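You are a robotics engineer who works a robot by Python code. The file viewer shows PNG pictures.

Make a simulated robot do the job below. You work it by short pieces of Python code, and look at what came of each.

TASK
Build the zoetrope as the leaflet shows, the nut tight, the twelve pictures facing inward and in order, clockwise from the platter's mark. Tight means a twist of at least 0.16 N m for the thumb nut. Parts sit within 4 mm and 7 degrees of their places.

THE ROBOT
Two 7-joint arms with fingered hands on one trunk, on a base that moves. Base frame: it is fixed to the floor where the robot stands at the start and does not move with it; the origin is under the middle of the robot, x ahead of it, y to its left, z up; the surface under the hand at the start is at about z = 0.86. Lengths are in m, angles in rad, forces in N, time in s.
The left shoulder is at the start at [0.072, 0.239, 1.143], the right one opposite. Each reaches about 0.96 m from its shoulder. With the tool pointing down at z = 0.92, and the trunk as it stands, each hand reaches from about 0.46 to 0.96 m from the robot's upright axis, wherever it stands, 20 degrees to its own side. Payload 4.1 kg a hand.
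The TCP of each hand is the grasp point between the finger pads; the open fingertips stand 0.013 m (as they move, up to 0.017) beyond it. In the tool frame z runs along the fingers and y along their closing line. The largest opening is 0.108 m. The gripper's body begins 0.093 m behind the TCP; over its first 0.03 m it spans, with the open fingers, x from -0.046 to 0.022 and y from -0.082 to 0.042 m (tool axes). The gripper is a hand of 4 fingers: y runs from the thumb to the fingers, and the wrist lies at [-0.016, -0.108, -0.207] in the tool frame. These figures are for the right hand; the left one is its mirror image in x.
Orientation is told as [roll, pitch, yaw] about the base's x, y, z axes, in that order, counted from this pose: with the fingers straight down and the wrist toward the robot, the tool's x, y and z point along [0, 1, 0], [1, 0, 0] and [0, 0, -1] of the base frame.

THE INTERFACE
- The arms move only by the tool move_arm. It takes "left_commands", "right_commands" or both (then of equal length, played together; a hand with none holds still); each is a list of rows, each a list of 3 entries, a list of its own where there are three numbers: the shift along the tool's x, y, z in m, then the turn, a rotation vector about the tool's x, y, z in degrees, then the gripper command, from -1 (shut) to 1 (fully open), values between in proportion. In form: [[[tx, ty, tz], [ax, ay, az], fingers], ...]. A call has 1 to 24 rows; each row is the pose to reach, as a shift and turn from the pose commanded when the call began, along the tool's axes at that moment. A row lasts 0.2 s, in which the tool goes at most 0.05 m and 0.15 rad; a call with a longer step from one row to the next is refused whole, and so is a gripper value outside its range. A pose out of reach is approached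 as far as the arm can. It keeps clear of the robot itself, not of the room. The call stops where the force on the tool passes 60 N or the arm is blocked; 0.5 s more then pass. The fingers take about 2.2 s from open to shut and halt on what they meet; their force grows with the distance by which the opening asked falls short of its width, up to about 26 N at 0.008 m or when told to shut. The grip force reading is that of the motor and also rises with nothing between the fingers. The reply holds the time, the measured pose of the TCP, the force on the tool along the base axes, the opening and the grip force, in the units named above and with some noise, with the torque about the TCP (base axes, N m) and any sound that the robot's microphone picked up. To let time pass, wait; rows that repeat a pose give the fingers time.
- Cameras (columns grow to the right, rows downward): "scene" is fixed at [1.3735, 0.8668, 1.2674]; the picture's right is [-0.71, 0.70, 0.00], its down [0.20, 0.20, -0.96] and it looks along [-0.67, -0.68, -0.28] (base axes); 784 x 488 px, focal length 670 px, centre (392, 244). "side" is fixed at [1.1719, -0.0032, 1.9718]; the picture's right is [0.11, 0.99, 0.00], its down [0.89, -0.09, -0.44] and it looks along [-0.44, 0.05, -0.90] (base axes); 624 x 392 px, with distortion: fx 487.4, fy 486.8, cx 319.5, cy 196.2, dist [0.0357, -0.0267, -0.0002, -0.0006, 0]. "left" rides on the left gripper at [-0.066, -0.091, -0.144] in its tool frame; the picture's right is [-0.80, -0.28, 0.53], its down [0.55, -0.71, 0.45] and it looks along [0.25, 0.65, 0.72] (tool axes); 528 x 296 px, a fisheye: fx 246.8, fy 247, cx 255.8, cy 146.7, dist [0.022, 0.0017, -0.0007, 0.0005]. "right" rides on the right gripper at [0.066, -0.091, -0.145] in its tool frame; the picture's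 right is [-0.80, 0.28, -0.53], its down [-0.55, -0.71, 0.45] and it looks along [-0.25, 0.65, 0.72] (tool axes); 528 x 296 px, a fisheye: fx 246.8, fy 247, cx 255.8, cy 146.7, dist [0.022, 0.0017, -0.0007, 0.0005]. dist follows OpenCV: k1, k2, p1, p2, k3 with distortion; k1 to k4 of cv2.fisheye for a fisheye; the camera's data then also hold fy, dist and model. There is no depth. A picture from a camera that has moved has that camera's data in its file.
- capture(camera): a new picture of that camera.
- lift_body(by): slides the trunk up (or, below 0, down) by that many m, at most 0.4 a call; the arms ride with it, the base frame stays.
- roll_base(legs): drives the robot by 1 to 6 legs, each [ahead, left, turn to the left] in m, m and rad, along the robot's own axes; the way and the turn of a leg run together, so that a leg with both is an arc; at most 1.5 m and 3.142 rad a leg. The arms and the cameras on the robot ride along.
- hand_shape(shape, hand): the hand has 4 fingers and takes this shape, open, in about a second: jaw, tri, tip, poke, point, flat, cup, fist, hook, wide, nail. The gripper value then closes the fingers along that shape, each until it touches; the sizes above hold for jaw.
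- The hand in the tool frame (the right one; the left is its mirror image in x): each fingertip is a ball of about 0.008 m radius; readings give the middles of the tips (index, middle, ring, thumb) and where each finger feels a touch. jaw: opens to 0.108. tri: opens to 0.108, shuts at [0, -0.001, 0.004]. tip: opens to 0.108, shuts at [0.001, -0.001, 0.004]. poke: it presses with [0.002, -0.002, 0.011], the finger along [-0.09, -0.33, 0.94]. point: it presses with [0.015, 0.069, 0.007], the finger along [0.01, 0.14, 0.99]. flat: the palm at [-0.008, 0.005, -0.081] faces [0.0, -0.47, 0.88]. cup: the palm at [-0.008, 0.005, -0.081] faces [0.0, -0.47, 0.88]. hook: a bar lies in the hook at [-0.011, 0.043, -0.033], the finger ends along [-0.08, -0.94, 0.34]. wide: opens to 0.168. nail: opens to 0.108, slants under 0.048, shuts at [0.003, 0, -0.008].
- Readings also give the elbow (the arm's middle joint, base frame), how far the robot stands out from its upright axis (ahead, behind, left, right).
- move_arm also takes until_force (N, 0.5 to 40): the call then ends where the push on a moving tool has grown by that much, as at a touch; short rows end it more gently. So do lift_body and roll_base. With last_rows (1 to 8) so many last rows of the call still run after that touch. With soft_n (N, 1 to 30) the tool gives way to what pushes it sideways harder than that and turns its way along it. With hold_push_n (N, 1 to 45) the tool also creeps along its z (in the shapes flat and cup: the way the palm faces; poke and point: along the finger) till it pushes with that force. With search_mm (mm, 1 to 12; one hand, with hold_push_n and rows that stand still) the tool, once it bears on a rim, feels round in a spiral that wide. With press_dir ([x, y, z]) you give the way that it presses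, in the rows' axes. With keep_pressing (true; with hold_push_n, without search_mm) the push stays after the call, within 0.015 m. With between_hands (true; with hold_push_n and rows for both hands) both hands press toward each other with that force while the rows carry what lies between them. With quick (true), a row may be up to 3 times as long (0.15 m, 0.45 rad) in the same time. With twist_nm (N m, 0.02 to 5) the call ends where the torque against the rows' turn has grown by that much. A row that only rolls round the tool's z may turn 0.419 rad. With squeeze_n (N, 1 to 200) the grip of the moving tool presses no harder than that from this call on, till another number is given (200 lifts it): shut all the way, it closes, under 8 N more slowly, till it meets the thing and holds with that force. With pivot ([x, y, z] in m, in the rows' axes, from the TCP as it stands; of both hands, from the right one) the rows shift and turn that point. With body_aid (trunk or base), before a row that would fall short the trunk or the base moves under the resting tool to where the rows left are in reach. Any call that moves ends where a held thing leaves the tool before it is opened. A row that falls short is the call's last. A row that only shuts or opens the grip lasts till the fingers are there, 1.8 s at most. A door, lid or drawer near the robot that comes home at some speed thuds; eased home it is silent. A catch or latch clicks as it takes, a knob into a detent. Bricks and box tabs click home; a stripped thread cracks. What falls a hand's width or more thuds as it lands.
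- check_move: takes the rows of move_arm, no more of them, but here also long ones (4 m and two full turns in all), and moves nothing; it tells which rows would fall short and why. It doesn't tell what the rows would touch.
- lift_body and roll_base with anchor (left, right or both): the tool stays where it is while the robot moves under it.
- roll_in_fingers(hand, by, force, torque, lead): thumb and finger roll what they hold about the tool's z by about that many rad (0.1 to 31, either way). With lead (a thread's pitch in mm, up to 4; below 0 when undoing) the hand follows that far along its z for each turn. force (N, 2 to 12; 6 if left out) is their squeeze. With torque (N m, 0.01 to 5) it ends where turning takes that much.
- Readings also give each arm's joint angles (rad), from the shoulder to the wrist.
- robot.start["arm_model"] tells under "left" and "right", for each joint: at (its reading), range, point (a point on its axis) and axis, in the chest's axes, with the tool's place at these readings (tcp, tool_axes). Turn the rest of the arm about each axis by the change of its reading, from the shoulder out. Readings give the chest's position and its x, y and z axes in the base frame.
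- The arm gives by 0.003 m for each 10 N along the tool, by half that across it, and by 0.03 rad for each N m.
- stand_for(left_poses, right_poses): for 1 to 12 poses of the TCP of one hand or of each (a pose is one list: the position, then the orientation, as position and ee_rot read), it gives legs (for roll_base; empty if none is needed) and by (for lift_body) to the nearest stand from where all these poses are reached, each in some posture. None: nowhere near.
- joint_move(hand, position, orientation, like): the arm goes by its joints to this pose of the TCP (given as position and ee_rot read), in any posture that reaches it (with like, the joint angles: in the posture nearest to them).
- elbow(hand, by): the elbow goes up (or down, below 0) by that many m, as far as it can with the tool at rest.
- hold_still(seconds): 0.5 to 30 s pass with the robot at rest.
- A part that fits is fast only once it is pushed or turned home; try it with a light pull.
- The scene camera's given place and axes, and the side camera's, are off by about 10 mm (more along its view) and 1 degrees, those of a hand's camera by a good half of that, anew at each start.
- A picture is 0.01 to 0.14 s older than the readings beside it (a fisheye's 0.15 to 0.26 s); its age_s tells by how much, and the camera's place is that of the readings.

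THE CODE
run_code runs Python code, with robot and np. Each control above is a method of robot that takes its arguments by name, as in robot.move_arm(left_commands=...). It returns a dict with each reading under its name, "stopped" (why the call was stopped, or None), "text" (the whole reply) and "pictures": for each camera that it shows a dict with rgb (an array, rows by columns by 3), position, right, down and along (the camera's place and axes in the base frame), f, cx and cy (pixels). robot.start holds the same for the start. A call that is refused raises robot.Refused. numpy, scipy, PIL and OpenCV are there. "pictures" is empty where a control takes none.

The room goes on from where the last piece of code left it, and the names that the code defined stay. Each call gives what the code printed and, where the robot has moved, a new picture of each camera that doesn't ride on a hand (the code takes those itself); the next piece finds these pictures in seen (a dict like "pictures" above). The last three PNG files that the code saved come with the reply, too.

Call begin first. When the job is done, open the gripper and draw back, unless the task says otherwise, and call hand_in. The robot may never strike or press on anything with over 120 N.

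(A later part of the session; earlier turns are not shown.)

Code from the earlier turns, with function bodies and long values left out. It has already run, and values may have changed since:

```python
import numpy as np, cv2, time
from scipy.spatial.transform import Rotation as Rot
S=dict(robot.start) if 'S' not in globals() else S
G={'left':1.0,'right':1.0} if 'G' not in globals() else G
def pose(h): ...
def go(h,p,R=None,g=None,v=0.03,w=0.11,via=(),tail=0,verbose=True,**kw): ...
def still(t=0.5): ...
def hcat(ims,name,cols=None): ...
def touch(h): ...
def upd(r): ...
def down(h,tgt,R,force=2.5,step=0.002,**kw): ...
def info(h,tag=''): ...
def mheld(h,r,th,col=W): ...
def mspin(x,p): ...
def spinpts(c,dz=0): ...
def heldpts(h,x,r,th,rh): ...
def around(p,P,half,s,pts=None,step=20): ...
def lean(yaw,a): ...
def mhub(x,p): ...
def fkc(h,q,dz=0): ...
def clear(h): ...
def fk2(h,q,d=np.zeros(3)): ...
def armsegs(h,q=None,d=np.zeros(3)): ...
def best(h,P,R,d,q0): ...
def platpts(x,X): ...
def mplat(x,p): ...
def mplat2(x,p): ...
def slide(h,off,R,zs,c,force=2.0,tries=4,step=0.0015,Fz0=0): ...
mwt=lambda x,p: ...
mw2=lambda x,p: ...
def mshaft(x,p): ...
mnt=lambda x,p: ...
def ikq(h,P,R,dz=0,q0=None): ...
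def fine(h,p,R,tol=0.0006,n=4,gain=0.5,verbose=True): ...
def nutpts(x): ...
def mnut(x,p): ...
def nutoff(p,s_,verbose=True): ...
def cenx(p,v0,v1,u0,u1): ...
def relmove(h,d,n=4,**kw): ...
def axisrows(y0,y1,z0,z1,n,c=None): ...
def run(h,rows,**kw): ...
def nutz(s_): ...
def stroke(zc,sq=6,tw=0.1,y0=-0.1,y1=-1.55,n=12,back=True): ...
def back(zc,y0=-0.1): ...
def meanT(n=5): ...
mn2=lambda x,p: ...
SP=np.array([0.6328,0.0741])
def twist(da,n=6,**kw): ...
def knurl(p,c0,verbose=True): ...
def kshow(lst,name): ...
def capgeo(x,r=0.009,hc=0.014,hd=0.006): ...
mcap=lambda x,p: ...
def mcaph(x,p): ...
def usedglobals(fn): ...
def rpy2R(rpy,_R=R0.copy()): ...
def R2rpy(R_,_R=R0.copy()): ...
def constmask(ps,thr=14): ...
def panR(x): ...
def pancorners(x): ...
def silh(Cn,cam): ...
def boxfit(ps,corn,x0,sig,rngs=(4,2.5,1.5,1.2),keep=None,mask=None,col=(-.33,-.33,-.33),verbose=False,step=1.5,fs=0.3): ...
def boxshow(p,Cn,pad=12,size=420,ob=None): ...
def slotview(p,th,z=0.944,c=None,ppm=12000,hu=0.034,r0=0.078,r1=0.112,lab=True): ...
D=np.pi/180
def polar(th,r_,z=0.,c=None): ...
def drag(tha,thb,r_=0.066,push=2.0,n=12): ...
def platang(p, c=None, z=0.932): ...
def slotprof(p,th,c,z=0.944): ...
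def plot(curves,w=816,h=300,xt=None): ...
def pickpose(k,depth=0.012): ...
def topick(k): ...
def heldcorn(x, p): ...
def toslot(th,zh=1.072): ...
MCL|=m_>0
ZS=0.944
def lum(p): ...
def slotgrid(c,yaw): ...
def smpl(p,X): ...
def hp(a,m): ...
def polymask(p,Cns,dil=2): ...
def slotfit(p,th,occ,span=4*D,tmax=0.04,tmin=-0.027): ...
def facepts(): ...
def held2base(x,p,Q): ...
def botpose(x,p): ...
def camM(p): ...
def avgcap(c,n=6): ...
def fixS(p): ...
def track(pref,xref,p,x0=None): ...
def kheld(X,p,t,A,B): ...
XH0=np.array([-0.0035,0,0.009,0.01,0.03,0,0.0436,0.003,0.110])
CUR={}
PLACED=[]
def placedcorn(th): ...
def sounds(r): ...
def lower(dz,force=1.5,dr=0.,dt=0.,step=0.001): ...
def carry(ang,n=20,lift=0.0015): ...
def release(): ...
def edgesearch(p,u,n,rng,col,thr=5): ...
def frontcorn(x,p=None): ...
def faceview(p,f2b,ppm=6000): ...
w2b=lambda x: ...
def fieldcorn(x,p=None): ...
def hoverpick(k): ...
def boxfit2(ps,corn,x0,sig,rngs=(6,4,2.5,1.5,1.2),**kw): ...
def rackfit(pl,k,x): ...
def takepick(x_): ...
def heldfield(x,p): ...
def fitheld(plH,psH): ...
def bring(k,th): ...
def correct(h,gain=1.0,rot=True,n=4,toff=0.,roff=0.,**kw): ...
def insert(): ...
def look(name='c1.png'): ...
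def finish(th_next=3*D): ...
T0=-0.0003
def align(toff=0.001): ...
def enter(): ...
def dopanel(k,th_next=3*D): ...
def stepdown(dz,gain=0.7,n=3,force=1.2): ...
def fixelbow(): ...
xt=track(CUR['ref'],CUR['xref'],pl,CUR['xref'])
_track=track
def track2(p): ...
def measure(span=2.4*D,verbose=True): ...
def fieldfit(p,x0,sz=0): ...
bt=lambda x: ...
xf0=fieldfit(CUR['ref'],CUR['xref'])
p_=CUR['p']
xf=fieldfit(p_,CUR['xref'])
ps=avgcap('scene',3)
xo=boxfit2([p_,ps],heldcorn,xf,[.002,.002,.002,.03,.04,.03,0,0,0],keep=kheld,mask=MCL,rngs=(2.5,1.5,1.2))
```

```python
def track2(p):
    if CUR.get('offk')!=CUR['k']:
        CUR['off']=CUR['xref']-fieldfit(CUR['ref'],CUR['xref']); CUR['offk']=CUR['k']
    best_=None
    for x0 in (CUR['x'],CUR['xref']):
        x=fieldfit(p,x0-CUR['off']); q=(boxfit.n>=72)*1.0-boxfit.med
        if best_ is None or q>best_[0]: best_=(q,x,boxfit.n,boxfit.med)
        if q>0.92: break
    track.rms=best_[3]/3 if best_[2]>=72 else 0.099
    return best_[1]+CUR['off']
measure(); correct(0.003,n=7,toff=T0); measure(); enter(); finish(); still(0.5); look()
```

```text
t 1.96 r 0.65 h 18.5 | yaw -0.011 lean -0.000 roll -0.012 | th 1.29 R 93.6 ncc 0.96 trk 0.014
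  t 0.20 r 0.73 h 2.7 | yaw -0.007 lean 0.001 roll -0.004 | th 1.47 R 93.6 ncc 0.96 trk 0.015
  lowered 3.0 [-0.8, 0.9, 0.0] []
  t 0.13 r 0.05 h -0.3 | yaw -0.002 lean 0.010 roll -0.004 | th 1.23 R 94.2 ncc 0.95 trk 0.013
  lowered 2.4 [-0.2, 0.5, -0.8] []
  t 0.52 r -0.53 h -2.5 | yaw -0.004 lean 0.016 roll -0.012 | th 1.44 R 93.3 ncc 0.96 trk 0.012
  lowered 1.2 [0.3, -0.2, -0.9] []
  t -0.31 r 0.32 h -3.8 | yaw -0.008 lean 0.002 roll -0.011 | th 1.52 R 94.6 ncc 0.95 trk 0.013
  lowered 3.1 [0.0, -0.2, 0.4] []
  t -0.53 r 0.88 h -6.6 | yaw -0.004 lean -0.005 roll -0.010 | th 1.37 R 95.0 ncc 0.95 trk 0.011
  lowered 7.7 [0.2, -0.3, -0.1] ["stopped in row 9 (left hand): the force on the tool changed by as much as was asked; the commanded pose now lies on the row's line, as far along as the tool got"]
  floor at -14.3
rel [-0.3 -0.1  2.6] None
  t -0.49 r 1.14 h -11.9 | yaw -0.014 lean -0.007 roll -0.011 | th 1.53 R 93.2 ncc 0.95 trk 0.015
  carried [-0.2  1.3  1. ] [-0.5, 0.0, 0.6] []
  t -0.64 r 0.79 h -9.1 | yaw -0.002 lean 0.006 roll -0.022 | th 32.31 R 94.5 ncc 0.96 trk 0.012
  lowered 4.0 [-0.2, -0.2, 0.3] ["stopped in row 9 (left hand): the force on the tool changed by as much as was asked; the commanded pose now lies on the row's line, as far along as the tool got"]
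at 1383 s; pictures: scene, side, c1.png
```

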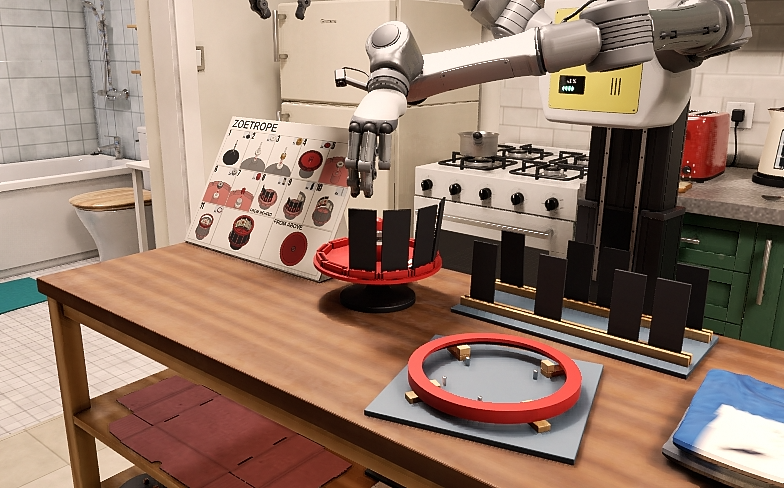

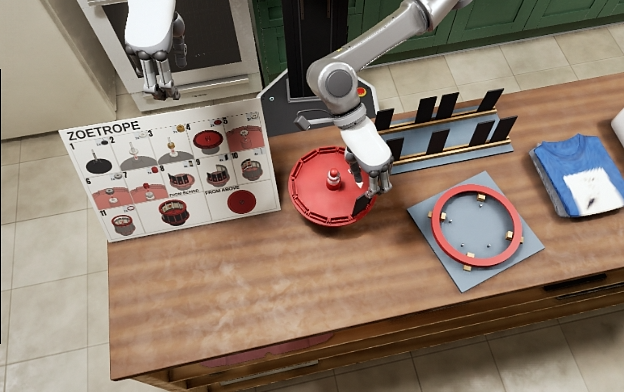

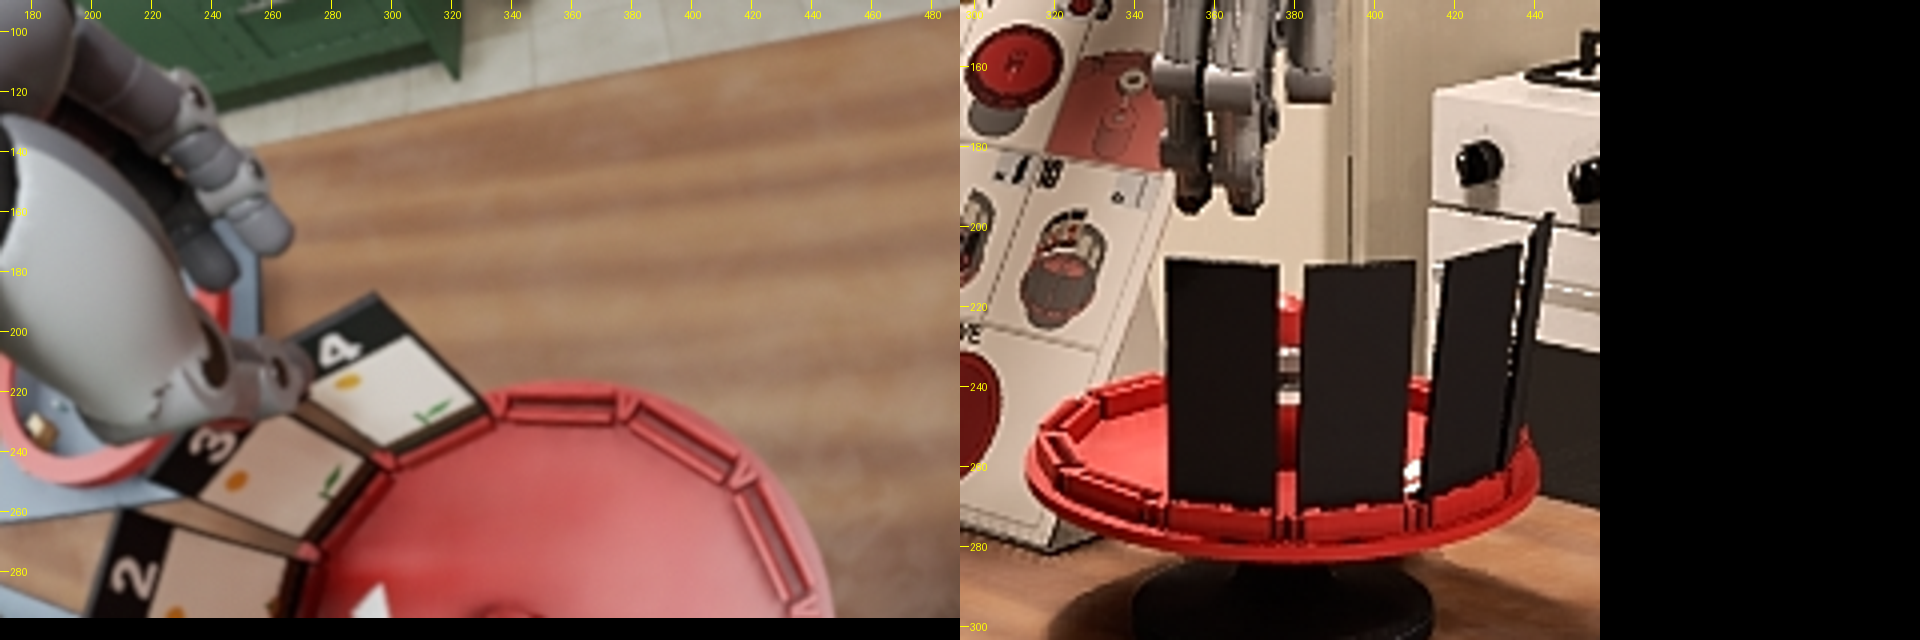

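```python
_dop=dopanel
def dopanel(k,th_next=3*D):
    if S['left_joint angles'][2]<-1.8:
        Pn,Rn=pose('left'); go('left',Pn+[0,0,0.04],Rn,v=0.015,verbose=False); fixelbow()
    _dop(k,th_next)
dopanel(5); dopanel(6)
```

```text
panel 5 shift [-4.6 -0.6] lean -0.068 n 102 q [0.979, 1.497, -1.449, 2.039, 0.623, -0.784, 1.407]
fine left [ 0.5 -1.  -0.3] rot 0.005 n 1 t 1394.1
  grip [0.1, 0.21, -0.01] 8.1 [[-0.0089, 0.0006, 0.0043], [0.0104, 0.0025, 0.0041], None, [-0.0017, -0.0027, 0.0036]]
  lifted [-0.4, -0.4, 0.3] []
  held [-0.0011 -0.0023  0.0079 -0.0453  0.0611  0.0131  0.0435] 80 0.04 q [1.587, 0.401, -1.395, 1.145, 1.019, -1.211, 1.253]
  t -2.21 r 3.41 h 122.4 | yaw -0.027 lean 0.012 roll 0.024 | th 1.98 R 94.9 ncc 0.97 trk 0.009
  t 2.92 r 0.02 h 112.5 | yaw 0.007 lean 0.011 roll -0.028 | th 2.37 R 95.7 ncc 0.97 trk 0.011
  t 1.99 r 1.64 h 111.6 | yaw -0.003 lean -0.002 roll -0.010 | th 2.25 R 96.1 ncc 0.97 trk 0.011
  t -3.15 r 1.22 h 14.9 | yaw -0.014 lean -0.013 roll 0.020 | th 2.40 R 94.7 ncc 0.95 trk 0.011
  t 2.41 r -2.40 h 2.7 | yaw -0.014 lean 0.021 roll -0.021 | th 2.14 R 94.1 ncc 0.96 trk 0.008
  lowered 2.2 [1.2, -0.2, -0.4] []
  t -0.79 r -1.29 h 0.5 | yaw -0.015 lean 0.020 roll -0.009 | th 2.28 R 94.8 ncc 0.97 trk 0.011
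  lowered 2.3 [0.2, -0.2, 0.0] []
  t -0.15 r -1.24 h -1.6 | yaw -0.017 lean 0.027 roll -0.008 | th 2.31 R 95.9 ncc 0.97 trk 0.011
  lowered 2.7 [-0.6, 0.1, -0.3] []
  t -0.24 r 0.59 h -4.4 | yaw -0.035 lean 0.016 roll -0.011 | th 2.12 R 95.2 ncc 0.97 trk 0.009
  lowered 0.8 [-0.8, 0.6, 0.3] []
  t -0.45 r -0.04 h -5.0 | yaw -0.009 lean 0.009 roll -0.013 | th 2.02 R 94.4 ncc 0.97 trk 0.015
  lowered 4.9 [-0.5, 0.0, -0.5] []
  t -0.81 r 0.99 h -9.5 | yaw -0.002 lean 0.020 roll -0.022 | th 1.34 R 95.2 ncc 0.97 trk 0.013
  lowered 4.3 [-0.2, 0.0, 1.0] []
  floor at -13.8
rel [ 1.7 -0.7  1.2] None
  t -0.59 r 0.83 h -12.7 | yaw -0.009 lean 0.024 roll -0.024 | th 2.01 R 93.8 ncc 0.97 trk 0.013
  carried [-1.8  1.7 -0.7] [0.6, -0.9, 0.4] []
  t -0.72 r 0.76 h -11.7 | yaw 0.016 lean 0.026 roll -0.043 | th 31.45 R 94.8 ncc 0.96 trk 0.018
  lowered 1.0 [0.3, 0.6, 0.4] ["stopped in row 7 (left hand): the force on the tool changed by as much as was asked; the commanded pose now lies on the row's line, as far along as the tool got"]
panel 6 shift [-5.  -0.1] lean -0.068 n 89 q [0.911, 1.201, -1.403, 2.382, 0.391, -1.356, 1.724]
fine left [-1.  -0.7  0.4] rot 0.003 n 1 t 1447.3
  grip [0.26, 0.23, -0.22] 8.0 [[-0.0092, 0.0013, 0.0044], [0.01, 0.0011, 0.004], None, [-0.001, -0.0029, 0.003]]
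  lifted [-0.5, 0.3, -0.1] []
  held [-0.0024 -0.0019  0.0096 -0.0374  0.0441 -0.0201  0.0435] 82 0.04 q [1.379, 0.274, -0.958, 1.101, 0.667, -1.414, 1.052]
  t 5.33 r -3.64 h 125.1 | yaw -0.027 lean 0.013 roll -0.019 | th 2.46 R 96.6 ncc 0.96 trk 0.015
  t -0.09 r 1.76 h 111.7 | yaw 0.014 lean 0.011 roll 0.005 | th 3.22 R 95.7 ncc 0.96 trk 0.008
  t 1.15 r -0.17 h 14.8 | yaw 0.007 lean 0.008 roll 0.005 | th 2.00 R 96.0 ncc 0.95 trk 0.019
  t -0.39 r 0.67 h 3.8 | yaw -0.002 lean -0.007 roll -0.000 | th 1.82 R 94.7 ncc 0.97 trk 0.016
  lowered 3.5 [-0.4, -0.5, -0.1] []
  t -0.23 r 0.01 h 0.4 | yaw -0.002 lean -0.002 roll -0.001 | th 3.06 R 95.5 ncc 0.97 trk 0.010
  lowered 1.7 [-0.2, -0.2, -0.6] []
  t 0.03 r -0.86 h -1.4 | yaw 0.001 lean 0.000 roll 0.001 | th 2.53 R 94.5 ncc 0.96 trk 0.018
  lowered 2.6 [0.3, -0.2, 0.3] []
  t -0.72 r -0.21 h -4.0 | yaw 0.007 lean 0.000 roll 0.003 | th 2.27 R 95.3 ncc 0.97 trk 0.013
  lowered 2.4 [0.2, 0.5, -0.5] []
  t 0.05 r -0.07 h -6.4 | yaw 0.004 lean -0.005 roll 0.005 | th 2.56 R 94.1 ncc 0.97 trk 0.020
  lowered 6.3 [0.1, 0.2, 0.4] ["stopped in row 10 (left hand): the force on the tool changed by as much as was asked; the commanded pose now lies on the row's line, as far along as the tool got"]
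  floor at -12.7
rel [-0.5  0.3  1.7] None
  t 0.18 r -0.11 h -11.1 | yaw -0.002 lean -0.005 roll -0.006 | th 2.06 R 94.4 ncc 0.97 trk 0.020
  carried [-1.  -0.9 -0.6] [-0.1, 0.9, 0.0] []
  t -0.42 r 0.34 h -10.3 | yaw -0.004 lean -0.002 roll -0.000 | th 32.94 R 93.8 ncc 0.97 trk 0.012
  lowered 1.6 [0.4, -0.1, -0.5] ["stopped in row 7 (left hand): the force on the tool changed by as much as was asked; the commanded pose now lies on the row's line, as far along as the tool got"]
at 1490 s; pictures: scene, side, p5.png, p6.png
```

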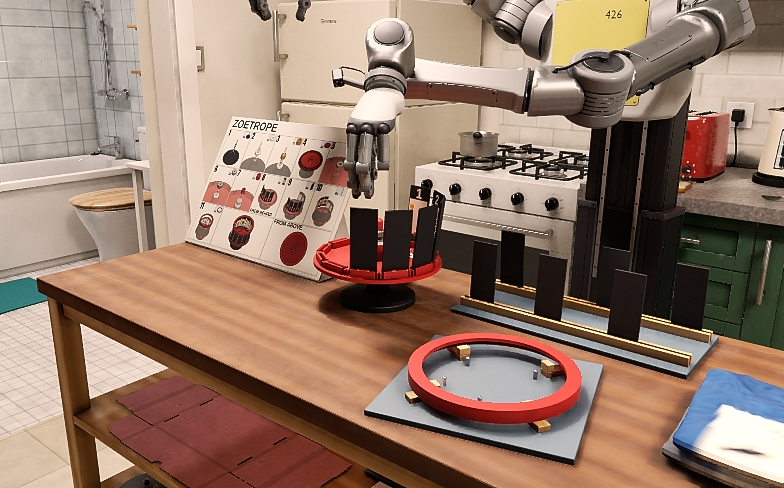

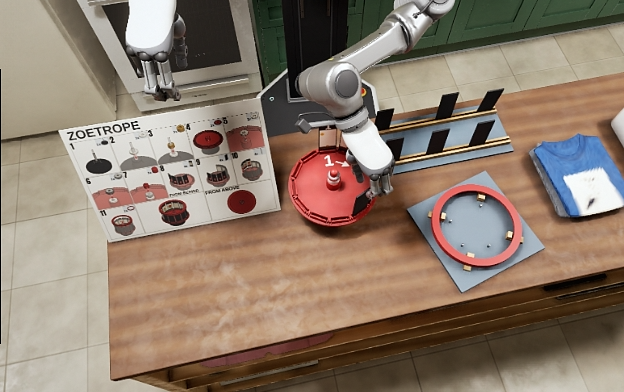

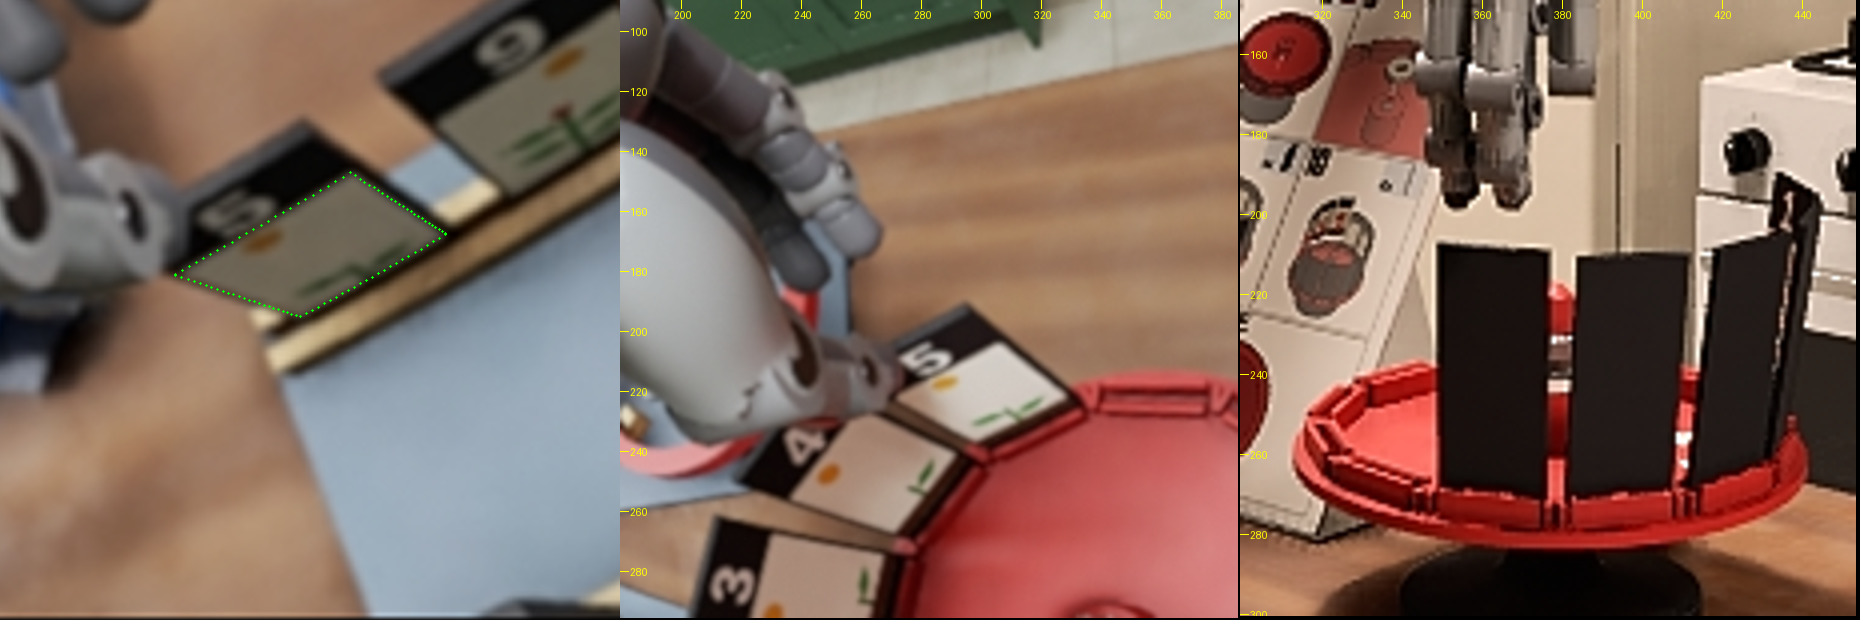

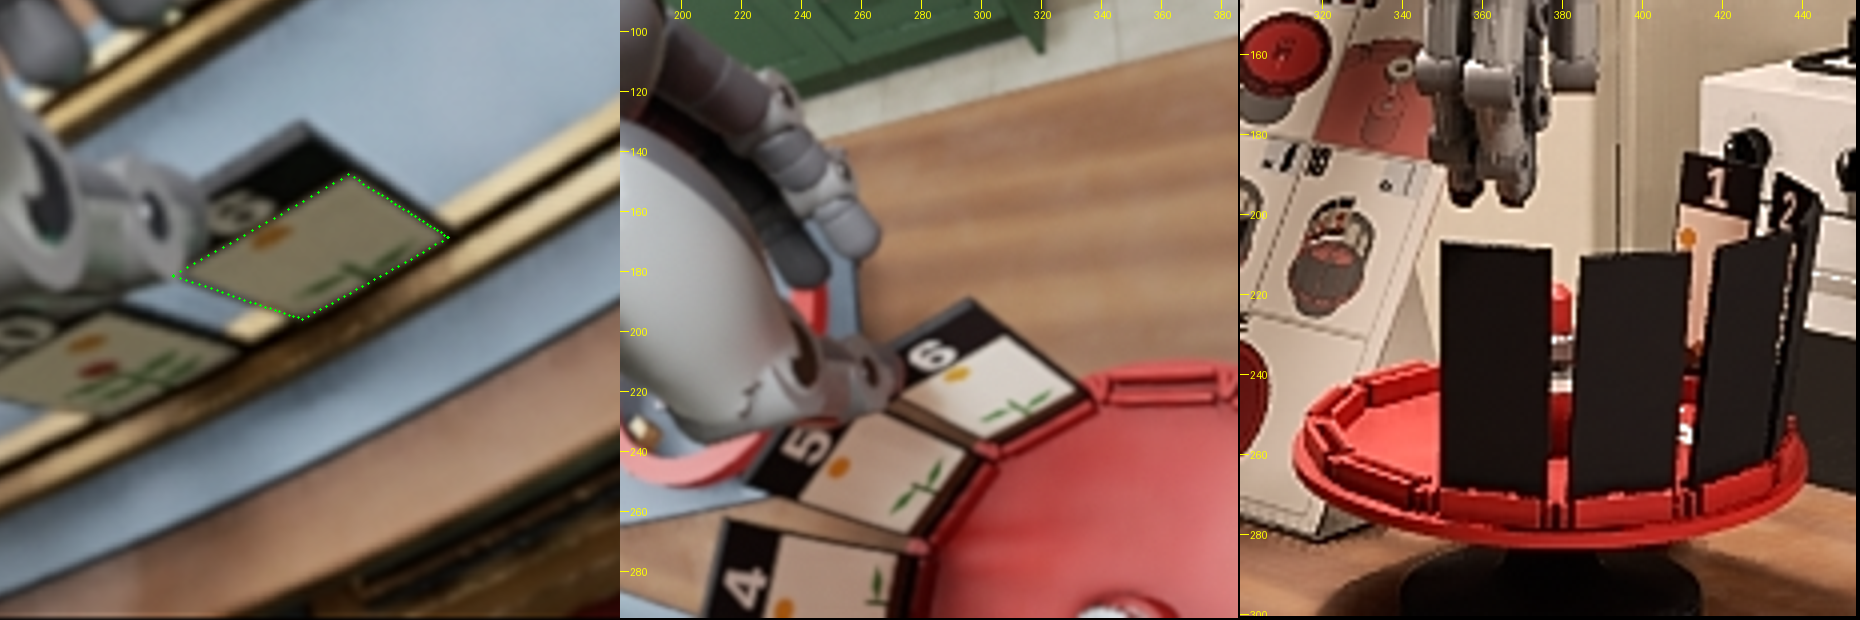

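```python
def fixelbow():
    q=S['left_joint angles']
    r=upd(robot.elbow(hand='left',by=float(np.clip(0.17*(q[2]+1.55),-0.15,0.15)))); print('  elbow',q,'->',S['left_joint angles'],S['left_elbow'],clear('left'))
def dopanel(k,th_next=3*D):
    if not -1.85<S['left_joint angles'][2]<-1.25:
        Pn,Rn=pose('left'); go('left',Pn+[0,0,0.04],Rn,v=0.015,verbose=False); fixelbow()
    _dop(k,th_next)
def correct(h,gain=1.0,rot=True,n=4,toff=0.,roff=0.,**kw):
    Pt=np.array(CUR['p']['S']['left_position']); Rt=rpy2R(CUR['p']['S']['left_ee_rot']); B=CUR['B']
    dR=np.eye(3)
    if rot:
        rv=np.cross(CUR['up'],[0,0,1.])+np.array([0,0,CUR['yw']-CUR['yb']]); rv=rv-np.clip(rv,-0.02,0.02)*0.4; dR=Rot.from_rotvec(rv).as_matrix()
    Bn=np.r_[CUR['c']+toff*CUR['et']+roff*CUR['er'],ZS+h]; dB=(Bn-B)*gain; dB[:2]-=np.clip(dB[:2],-0.003,0.003)*0.25; Bn=B+dB
    Pn=Bn+dR@(Pt-B); Rn=dR@Rt; d=Rt.T@(Pn-Pt); rvt=Rot.from_matrix(Rt.T@Rn).as_rotvec()
    s_=np.linspace(0,1,n+1)[1:]; s_=np.sin(s_*np.pi/2) if np.linalg.norm(d)<0.04 else s_*s_*(3-2*s_)
    r=upd(robot.move_arm(left_commands=[[list(d*s),list(np.degrees(rvt*s)),float(G['left'])] for s in s_],**kw))
    if r['stopped']: raise RuntimeError(r['stopped'])
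dopanel(7); dopanel(8)
```

```text
elbow [1.269, 0.178, -0.904, 1.033, 0.382, -1.703, 1.461] -> [1.557, 0.365, -1.513, 1.161, 0.977, -1.496, 1.787] [0.3982, 0.3289, 1.324] [0.472 0.472 0.203 0.203 0.256]
panel 7 shift [-5.7 -0.7] lean -0.070 n 98 q [1.236, 0.885, -1.562, 2.021, 0.583, -1.306, 1.773]
fine left [0.4 0.8 0.9] rot 0.005 n 1 t 1499.6
  grip [-0.13, 0.36, -0.15] 8.4 [[-0.0087, 0.0028, 0.0042], [0.0096, 0.0019, 0.0032], None, [-0.0009, -0.0007, 0.0027]]
  lifted [-0.2, -0.1, -0.4] []
  held [ 0.0012 -0.0024  0.0075  0.0104  0.0481  0.0068  0.0436] 80 0.05 q [1.593, 0.412, -1.433, 1.168, 1.031, -1.19, 1.281]
  t 0.39 r 0.84 h 122.9 | yaw 0.013 lean 0.009 roll 0.007 | th 2.70 R 95.8 ncc 0.96 trk 0.015
  t 1.18 r 0.55 h 112.7 | yaw 0.001 lean 0.010 roll 0.005 | th 2.78 R 95.2 ncc 0.97 trk 0.012
  t 0.82 r 1.46 h 13.6 | yaw -0.006 lean 0.006 roll 0.002 | th 2.53 R 95.5 ncc 0.95 trk 0.014
  t -0.52 r 0.62 h 3.1 | yaw -0.010 lean 0.010 roll 0.003 | th 3.00 R 94.4 ncc 0.96 trk 0.011
  lowered 2.6 [-0.6, 0.4, -1.1] []
  t 0.20 r 0.18 h 0.7 | yaw 0.000 lean 0.004 roll -0.002 | th 2.59 R 95.4 ncc 0.98 trk 0.014
  lowered 0.6 [-0.3, 0.3, -0.2] []
  t 0.12 r 0.38 h 0.1 | yaw -0.001 lean -0.002 roll -0.001 | th 2.49 R 95.4 ncc 0.97 trk 0.014
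  lowered 2.6 [-0.2, 0.3, 0.0] []
  t -0.31 r 0.59 h -2.5 | yaw -0.003 lean -0.003 roll -0.003 | th 3.19 R 96.1 ncc 0.97 trk 0.011
  lowered 1.0 [0.9, -0.4, 0.2] []
  t -0.55 r -0.14 h -3.6 | yaw 0.007 lean 0.004 roll -0.006 | th 1.69 R 94.6 ncc 0.96 trk 0.014
  lowered 3.7 [0.4, -0.4, -0.3] []
  t -0.14 r 0.43 h -7.3 | yaw 0.007 lean 0.005 roll -0.002 | th 2.33 R 95.2 ncc 0.98 trk 0.011
  lowered 5.6 [-0.1, -0.2, 1.0] ["stopped in row 9 (left hand): the force on the tool changed by as much as was asked; the commanded pose now lies on the row's line, as far along as the tool got"]
  floor at -12.9
rel [-0.7 -1.   0.8] None
  t -0.37 r 0.55 h -12.2 | yaw 0.001 lean 0.001 roll -0.011 | th 1.79 R 93.4 ncc 0.96 trk 0.015
  carried [0.7 1.2 1.3] [0.0, -0.2, 0.6] []
  t -0.17 r -0.29 h -9.3 | yaw 0.020 lean 0.013 roll -0.030 | th 32.30 R 94.6 ncc 0.98 trk 0.011
  lowered 4.6 [0.1, 0.5, 0.8] ["stopped in row 9 (left hand): the force on the tool changed by as much as was asked; the commanded pose now lies on the row's line, as far along as the tool got"]
panel 8 shift [3.  1.9] lean 0.056 n 112 q [1.126, 0.894, -1.55, 2.283, 0.463, -1.527, 1.895]
fine left [-1.1  0.6  0.3] rot 0.006 n 1 t 1550.9
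  grip [0.05, -0.17, -0.1] 8.3 [[-0.0098, 0.0014, 0.0037], [0.0105, 0.002, 0.0032], None, [-0.0009, -0.002, 0.0041]]
  lifted [1.0, 0.2, 0.4] []
  held [-0.0012 -0.0034  0.0074 -0.0148  0.073  -0.0232  0.0437] 84 0.05 q [1.546, 0.394, -1.363, 1.15, 0.979, -1.211, 1.251]
  t 5.84 r -0.57 h 121.5 | yaw 0.002 lean 0.041 roll -0.019 | th 2.59 R 97.0 ncc 0.95 trk 0.008
  t 1.15 r 2.65 h 113.5 | yaw 0.005 lean -0.015 roll -0.009 | th 2.31 R 96.2 ncc 0.97 trk 0.021
  t -1.30 r -0.88 h 13.7 | yaw 0.010 lean 0.014 roll 0.019 | th 2.98 R 94.6 ncc 0.97 trk 0.018
  t 0.89 r -0.18 h 3.8 | yaw -0.013 lean 0.003 roll -0.003 | th 2.25 R 96.0 ncc 0.96 trk 0.013
  lowered 2.7 [-0.4, -0.2, -0.1] []
  t -0.56 r -1.02 h 0.9 | yaw -0.009 lean 0.004 roll -0.002 | th 2.47 R 93.7 ncc 0.97 trk 0.018
  lowered 0.8 [-0.1, -0.3, -0.2] []
  t -0.42 r -0.21 h -1.0 | yaw -0.013 lean 0.005 roll -0.001 | th 2.95 R 95.1 ncc 0.97 trk 0.013
  lowered 1.4 [-0.8, -0.7, -0.5] []
  t 0.32 r -0.65 h -2.4 | yaw -0.014 lean 0.001 roll -0.001 | th 3.01 R 95.2 ncc 0.97 trk 0.019
  lowered 1.6 [-0.5, 0.5, 0.0] []
  t -0.51 r -0.26 h -4.0 | yaw 0.000 lean 0.004 roll -0.003 | th 3.00 R 94.8 ncc 0.97 trk 0.016
  lowered 2.3 [0.3, 0.3, 0.5] []
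  t -0.72 r -0.29 h -6.2 | yaw 0.000 lean 0.003 roll -0.002 | th 2.82 R 95.4 ncc 0.96 trk 0.011
  lowered 6.4 [-0.1, 1.3, -0.6] ["stopped in row 10 (left hand): the force on the tool changed by as much as was asked; the commanded pose now lies on the row's line, as far along as the tool got"]
  floor at -12.6
rel [0.7 1.4 1.7] None
  t -0.36 r 0.07 h -10.9 | yaw 0.013 lean 0.007 roll -0.008 | th 1.35 R 94.1 ncc 0.96 trk 0.016
  carried [ 0.2 -1.   0.4] [0.2, -1.1, -0.3] []
  t -0.15 r -0.09 h -8.9 | yaw 0.005 lean 0.004 roll -0.021 | th 33.69 R 95.1 ncc 0.97 trk 0.012
  lowered 2.5 [0.4, 0.7, 0.9] ["stopped in row 8 (left hand): the force on the tool changed by as much as was asked; the commanded pose now lies on the row's line, as far along as the tool got"]
at 1594 s; pictures: scene, side, p7.png, p8.png
```

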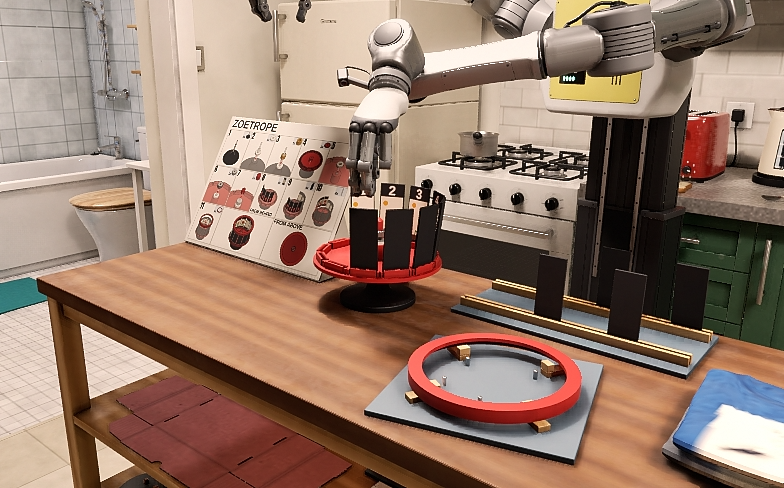

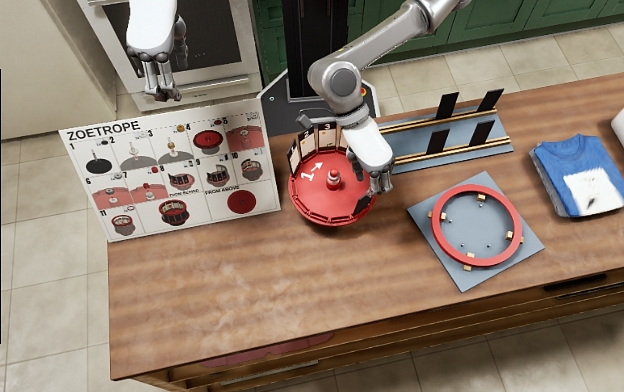

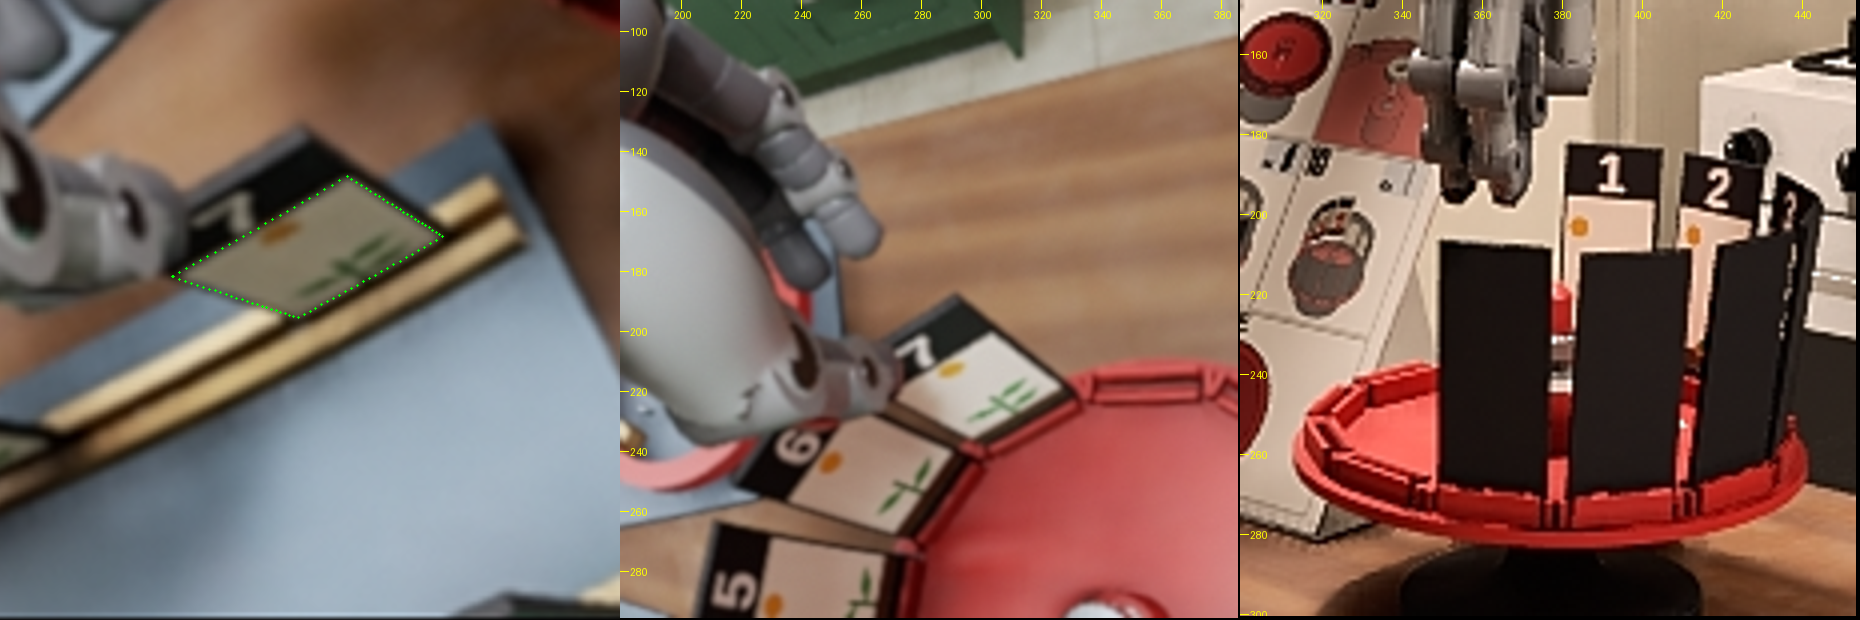

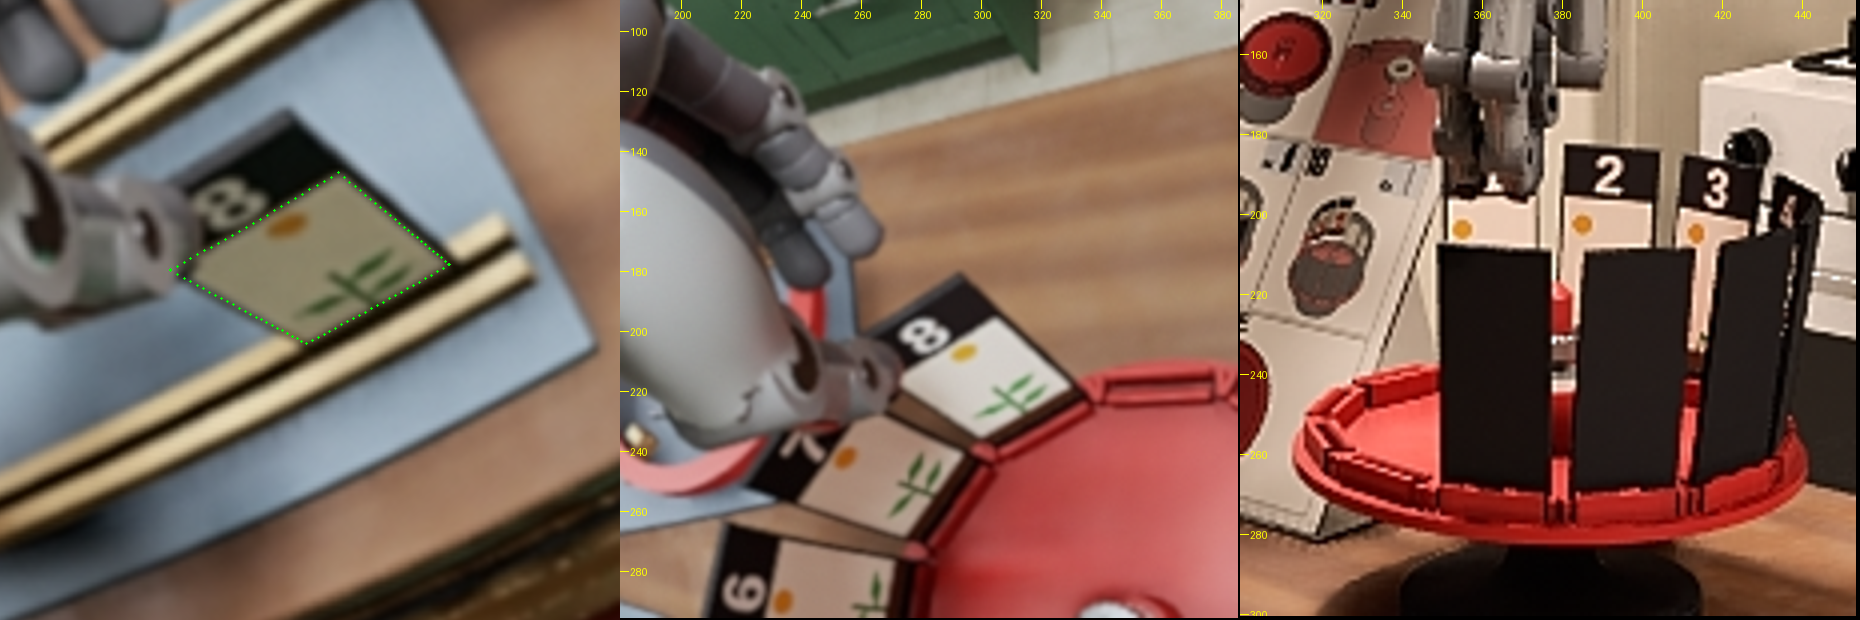

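```python
dopanel(9); dopanel(10)
```

```text
panel 9 shift [-6.1 -1.5] lean -0.076 n 91 q [0.904, 1.36, -1.335, 2.068, 0.565, -0.958, 1.456]
fine left [-1.5 -0.2 -1.3] rot 0.005 n 1 t 1602.2
  grip [0.05, -0.25, 0.0] 7.9 [[-0.0094, -0.0012, 0.0053], [0.0089, -0.0009, 0.004], None, [-0.0005, -0.005, 0.0029]]
  lifted [0.2, -0.1, -1.2] []
  held [-0.0037 -0.001   0.0095 -0.035   0.0837  0.0189  0.0434] 81 0.04 q [1.538, 0.386, -1.332, 1.14, 0.967, -1.236, 1.23]
  t 0.20 r -5.13 h 123.1 | yaw -0.028 lean 0.042 roll 0.018 | th 3.38 R 96.2 ncc 0.94 trk 0.012
  t 0.43 r 0.95 h 112.3 | yaw -0.029 lean 0.004 roll 0.006 | th 3.13 R 95.4 ncc 0.96 trk 0.014
  t 2.58 r 0.85 h 14.8 | yaw -0.022 lean 0.016 roll -0.016 | th 3.57 R 95.8 ncc 0.93 trk 0.018
  t -1.87 r -1.87 h 4.9 | yaw -0.015 lean 0.013 roll 0.021 | th 3.43 R 95.8 ncc 0.96 trk 0.017
  lowered 4.4 [0.0, -0.2, -0.5] []
  t -0.77 r -0.53 h 0.6 | yaw -0.010 lean 0.015 roll 0.023 | th 3.61 R 95.2 ncc 0.97 trk 0.016
  lowered 2.6 [-0.2, 0.7, -1.2] []
  t -1.88 r 1.14 h -2.0 | yaw -0.016 lean 0.008 roll 0.032 | th 3.66 R 95.3 ncc 0.96 trk 0.018
  lowered 0.9 [0.1, -0.1, -0.4] []
  t 0.20 r -0.78 h -2.9 | yaw -0.009 lean 0.015 roll 0.026 | th 3.78 R 95.0 ncc 0.97 trk 0.023
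  lowered 0.9 [0.0, 0.2, -0.1] []
  t -0.04 r -0.76 h -3.7 | yaw -0.007 lean 0.025 roll 0.019 | th 3.28 R 95.3 ncc 0.97 trk 0.018
  lowered 3.5 [-0.4, 0.6, -0.6] []
  t -0.70 r -0.31 h -7.1 | yaw -0.003 lean 0.022 roll 0.027 | th 3.60 R 95.5 ncc 0.97 trk 0.010
  lowered 6.4 [-0.4, -0.2, 0.0] ["stopped in row 9 (left hand): the force on the tool changed by as much as was asked; the commanded pose now lies on the row's line, as far along as the tool got"]
  floor at -13.5
rel [ 0.9 -0.5  3.5] None
  t -0.47 r -0.02 h -10.4 | yaw 0.004 lean 0.021 roll 0.009 | th 3.33 R 93.2 ncc 0.97 trk 0.021
  carried [-0.8 -0.8 -0.8] [0.1, 0.6, -0.9] []
  t -0.28 r -0.55 h -9.5 | yaw -0.007 lean 0.026 roll 0.007 | th 33.12 R 95.5 ncc 0.98 trk 0.011
  lowered 1.8 [0.3, -0.1, -0.3] ["stopped in row 8 (left hand): the force on the tool changed by as much as was asked; the commanded pose now lies on the row's line, as far along as the tool got"]
panel 10 shift [-6.  -0.5] lean -0.080 n 92 q [0.759, 1.333, -1.285, 2.375, 0.375, -1.23, 1.625]
fine left [-0.4  0.7 -0.5] rot 0.006 n 1 t 1658.1
  grip [0.35, 0.15, -0.13] 7.9 [[-0.0108, 0.001, 0.0034], [0.0107, 0.0004, 0.0034], None, [-0.0008, -0.003, 0.0031]]
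  lifted [-0.1, -0.6, 0.6] []
  held [-0.0022 -0.0022  0.0089  0.1219  0.0667  0.0397  0.044 ] 85 0.09 q [1.374, 0.26, -0.948, 1.072, 0.658, -1.396, 1.044]
Traceback (most recent call last):
  File "code154", line 1, in <module>
    dopanel(9); dopanel(10)
                ~~~~~~~^^^^
  File "code153", line 7, in dopanel
    _dop(k,th_next)
    ~~~~^^^^^^^^^^^
  File "code145", line 26, in dopanel
    x_=hoverpick(k); takepick(x_); bring(k,3*D); measure(span=6*D); align(0.001 if k<12 else 0.0); enter(); finish(th_next); still(0.5)
                                   ~~~~~^^^^^^^
  File "code140", line 23, in bring
    if boxfit.n<50 or np.abs(x[3:6]).max()>0.12: raise RuntimeError('held fit doubtful')
                                                 ^^^^^^^^^^^^^^^^^^^^^^^^^^^^^^^^^^^^^^^
RuntimeError: held fit doubtful
at 1670 s; pictures: scene, side, p9.png
```

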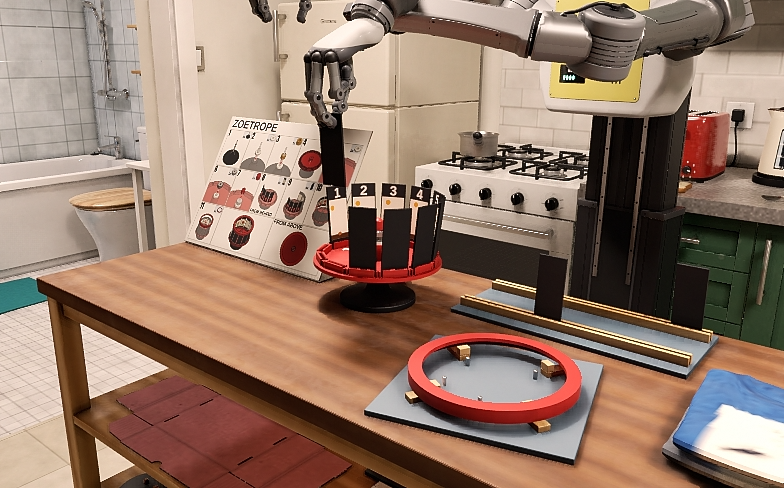

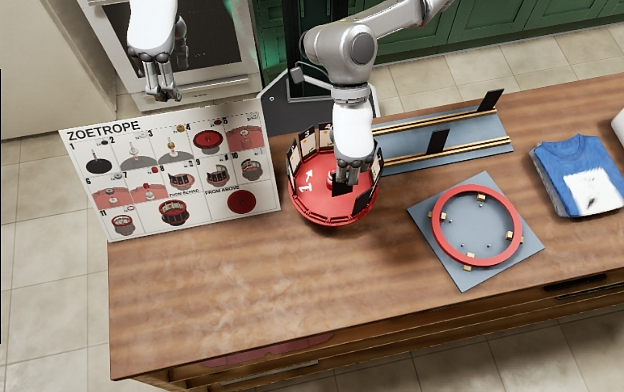

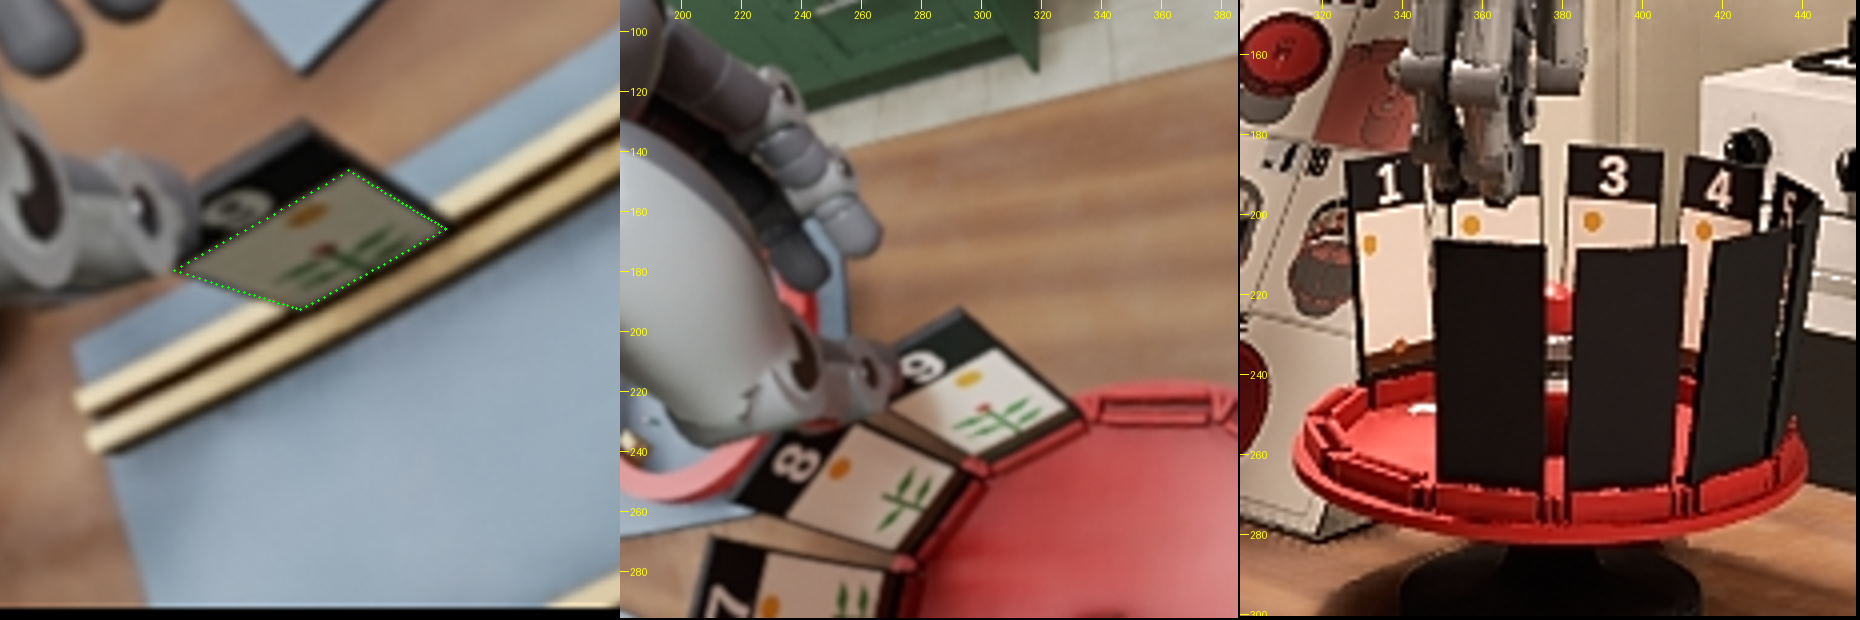

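```python
def fitheld(plH,psH):
    x=boxfit2([plH],heldfield,XH0,[.0015,.003,0,.04,.06,.05,0,0,0],mask=MCL,col=(.33,.33,.33),step=1.0); fitheld.f=x.copy()
    x[2]=0.0083
    x=boxfit2([plH],heldfield,x,[.0015,.003,0,.04,.06,.05,0,0,0],mask=MCL,col=(.33,.33,.33),step=1.0,rngs=(2,1.5,1.2)); fitheld.f=x.copy()
    x=boxfit([plH],heldcorn,x+np.r_[0.0008,0.0003,0,0,0.008,-0.004,0,0,0],[.001,.001,0,.01,.01,.01,0.001,0,0],keep=kheld,mask=MCL,rngs=(1.5,1.2)); return x
x=fitheld(CUR['ref'],CUR['refs']); print(np.round(fitheld.f[:6],4),bt(fitheld.f)); print(np.round(x[:7],4),bt(x),boxfit.n,boxfit.med)
CUR.update(xref=x,x=x.copy(),offk=None)
hcat([boxshow(CUR['ref'],heldcorn(x,CUR['ref']),pad=25,size=640),boxshow(CUR['ref'],heldfield(fitheld.f,CUR['ref']),pad=25,size=640),boxshow(CUR['refs'],heldcorn(x,CUR['refs']),pad=15,size=640)],'c1.png',cols=3)
```

```text
[-0.0003 -0.0018  0.0083  0.1201  0.0787  0.0421] [  -9.46    1.75 -101.26]
[ 0.0001 -0.0013  0.0083  0.1206  0.0876  0.0359  0.0441] [  -9.89    1.45 -101.21] 86 0.094924437351755
at 1670 s; pictures: c1.png
```

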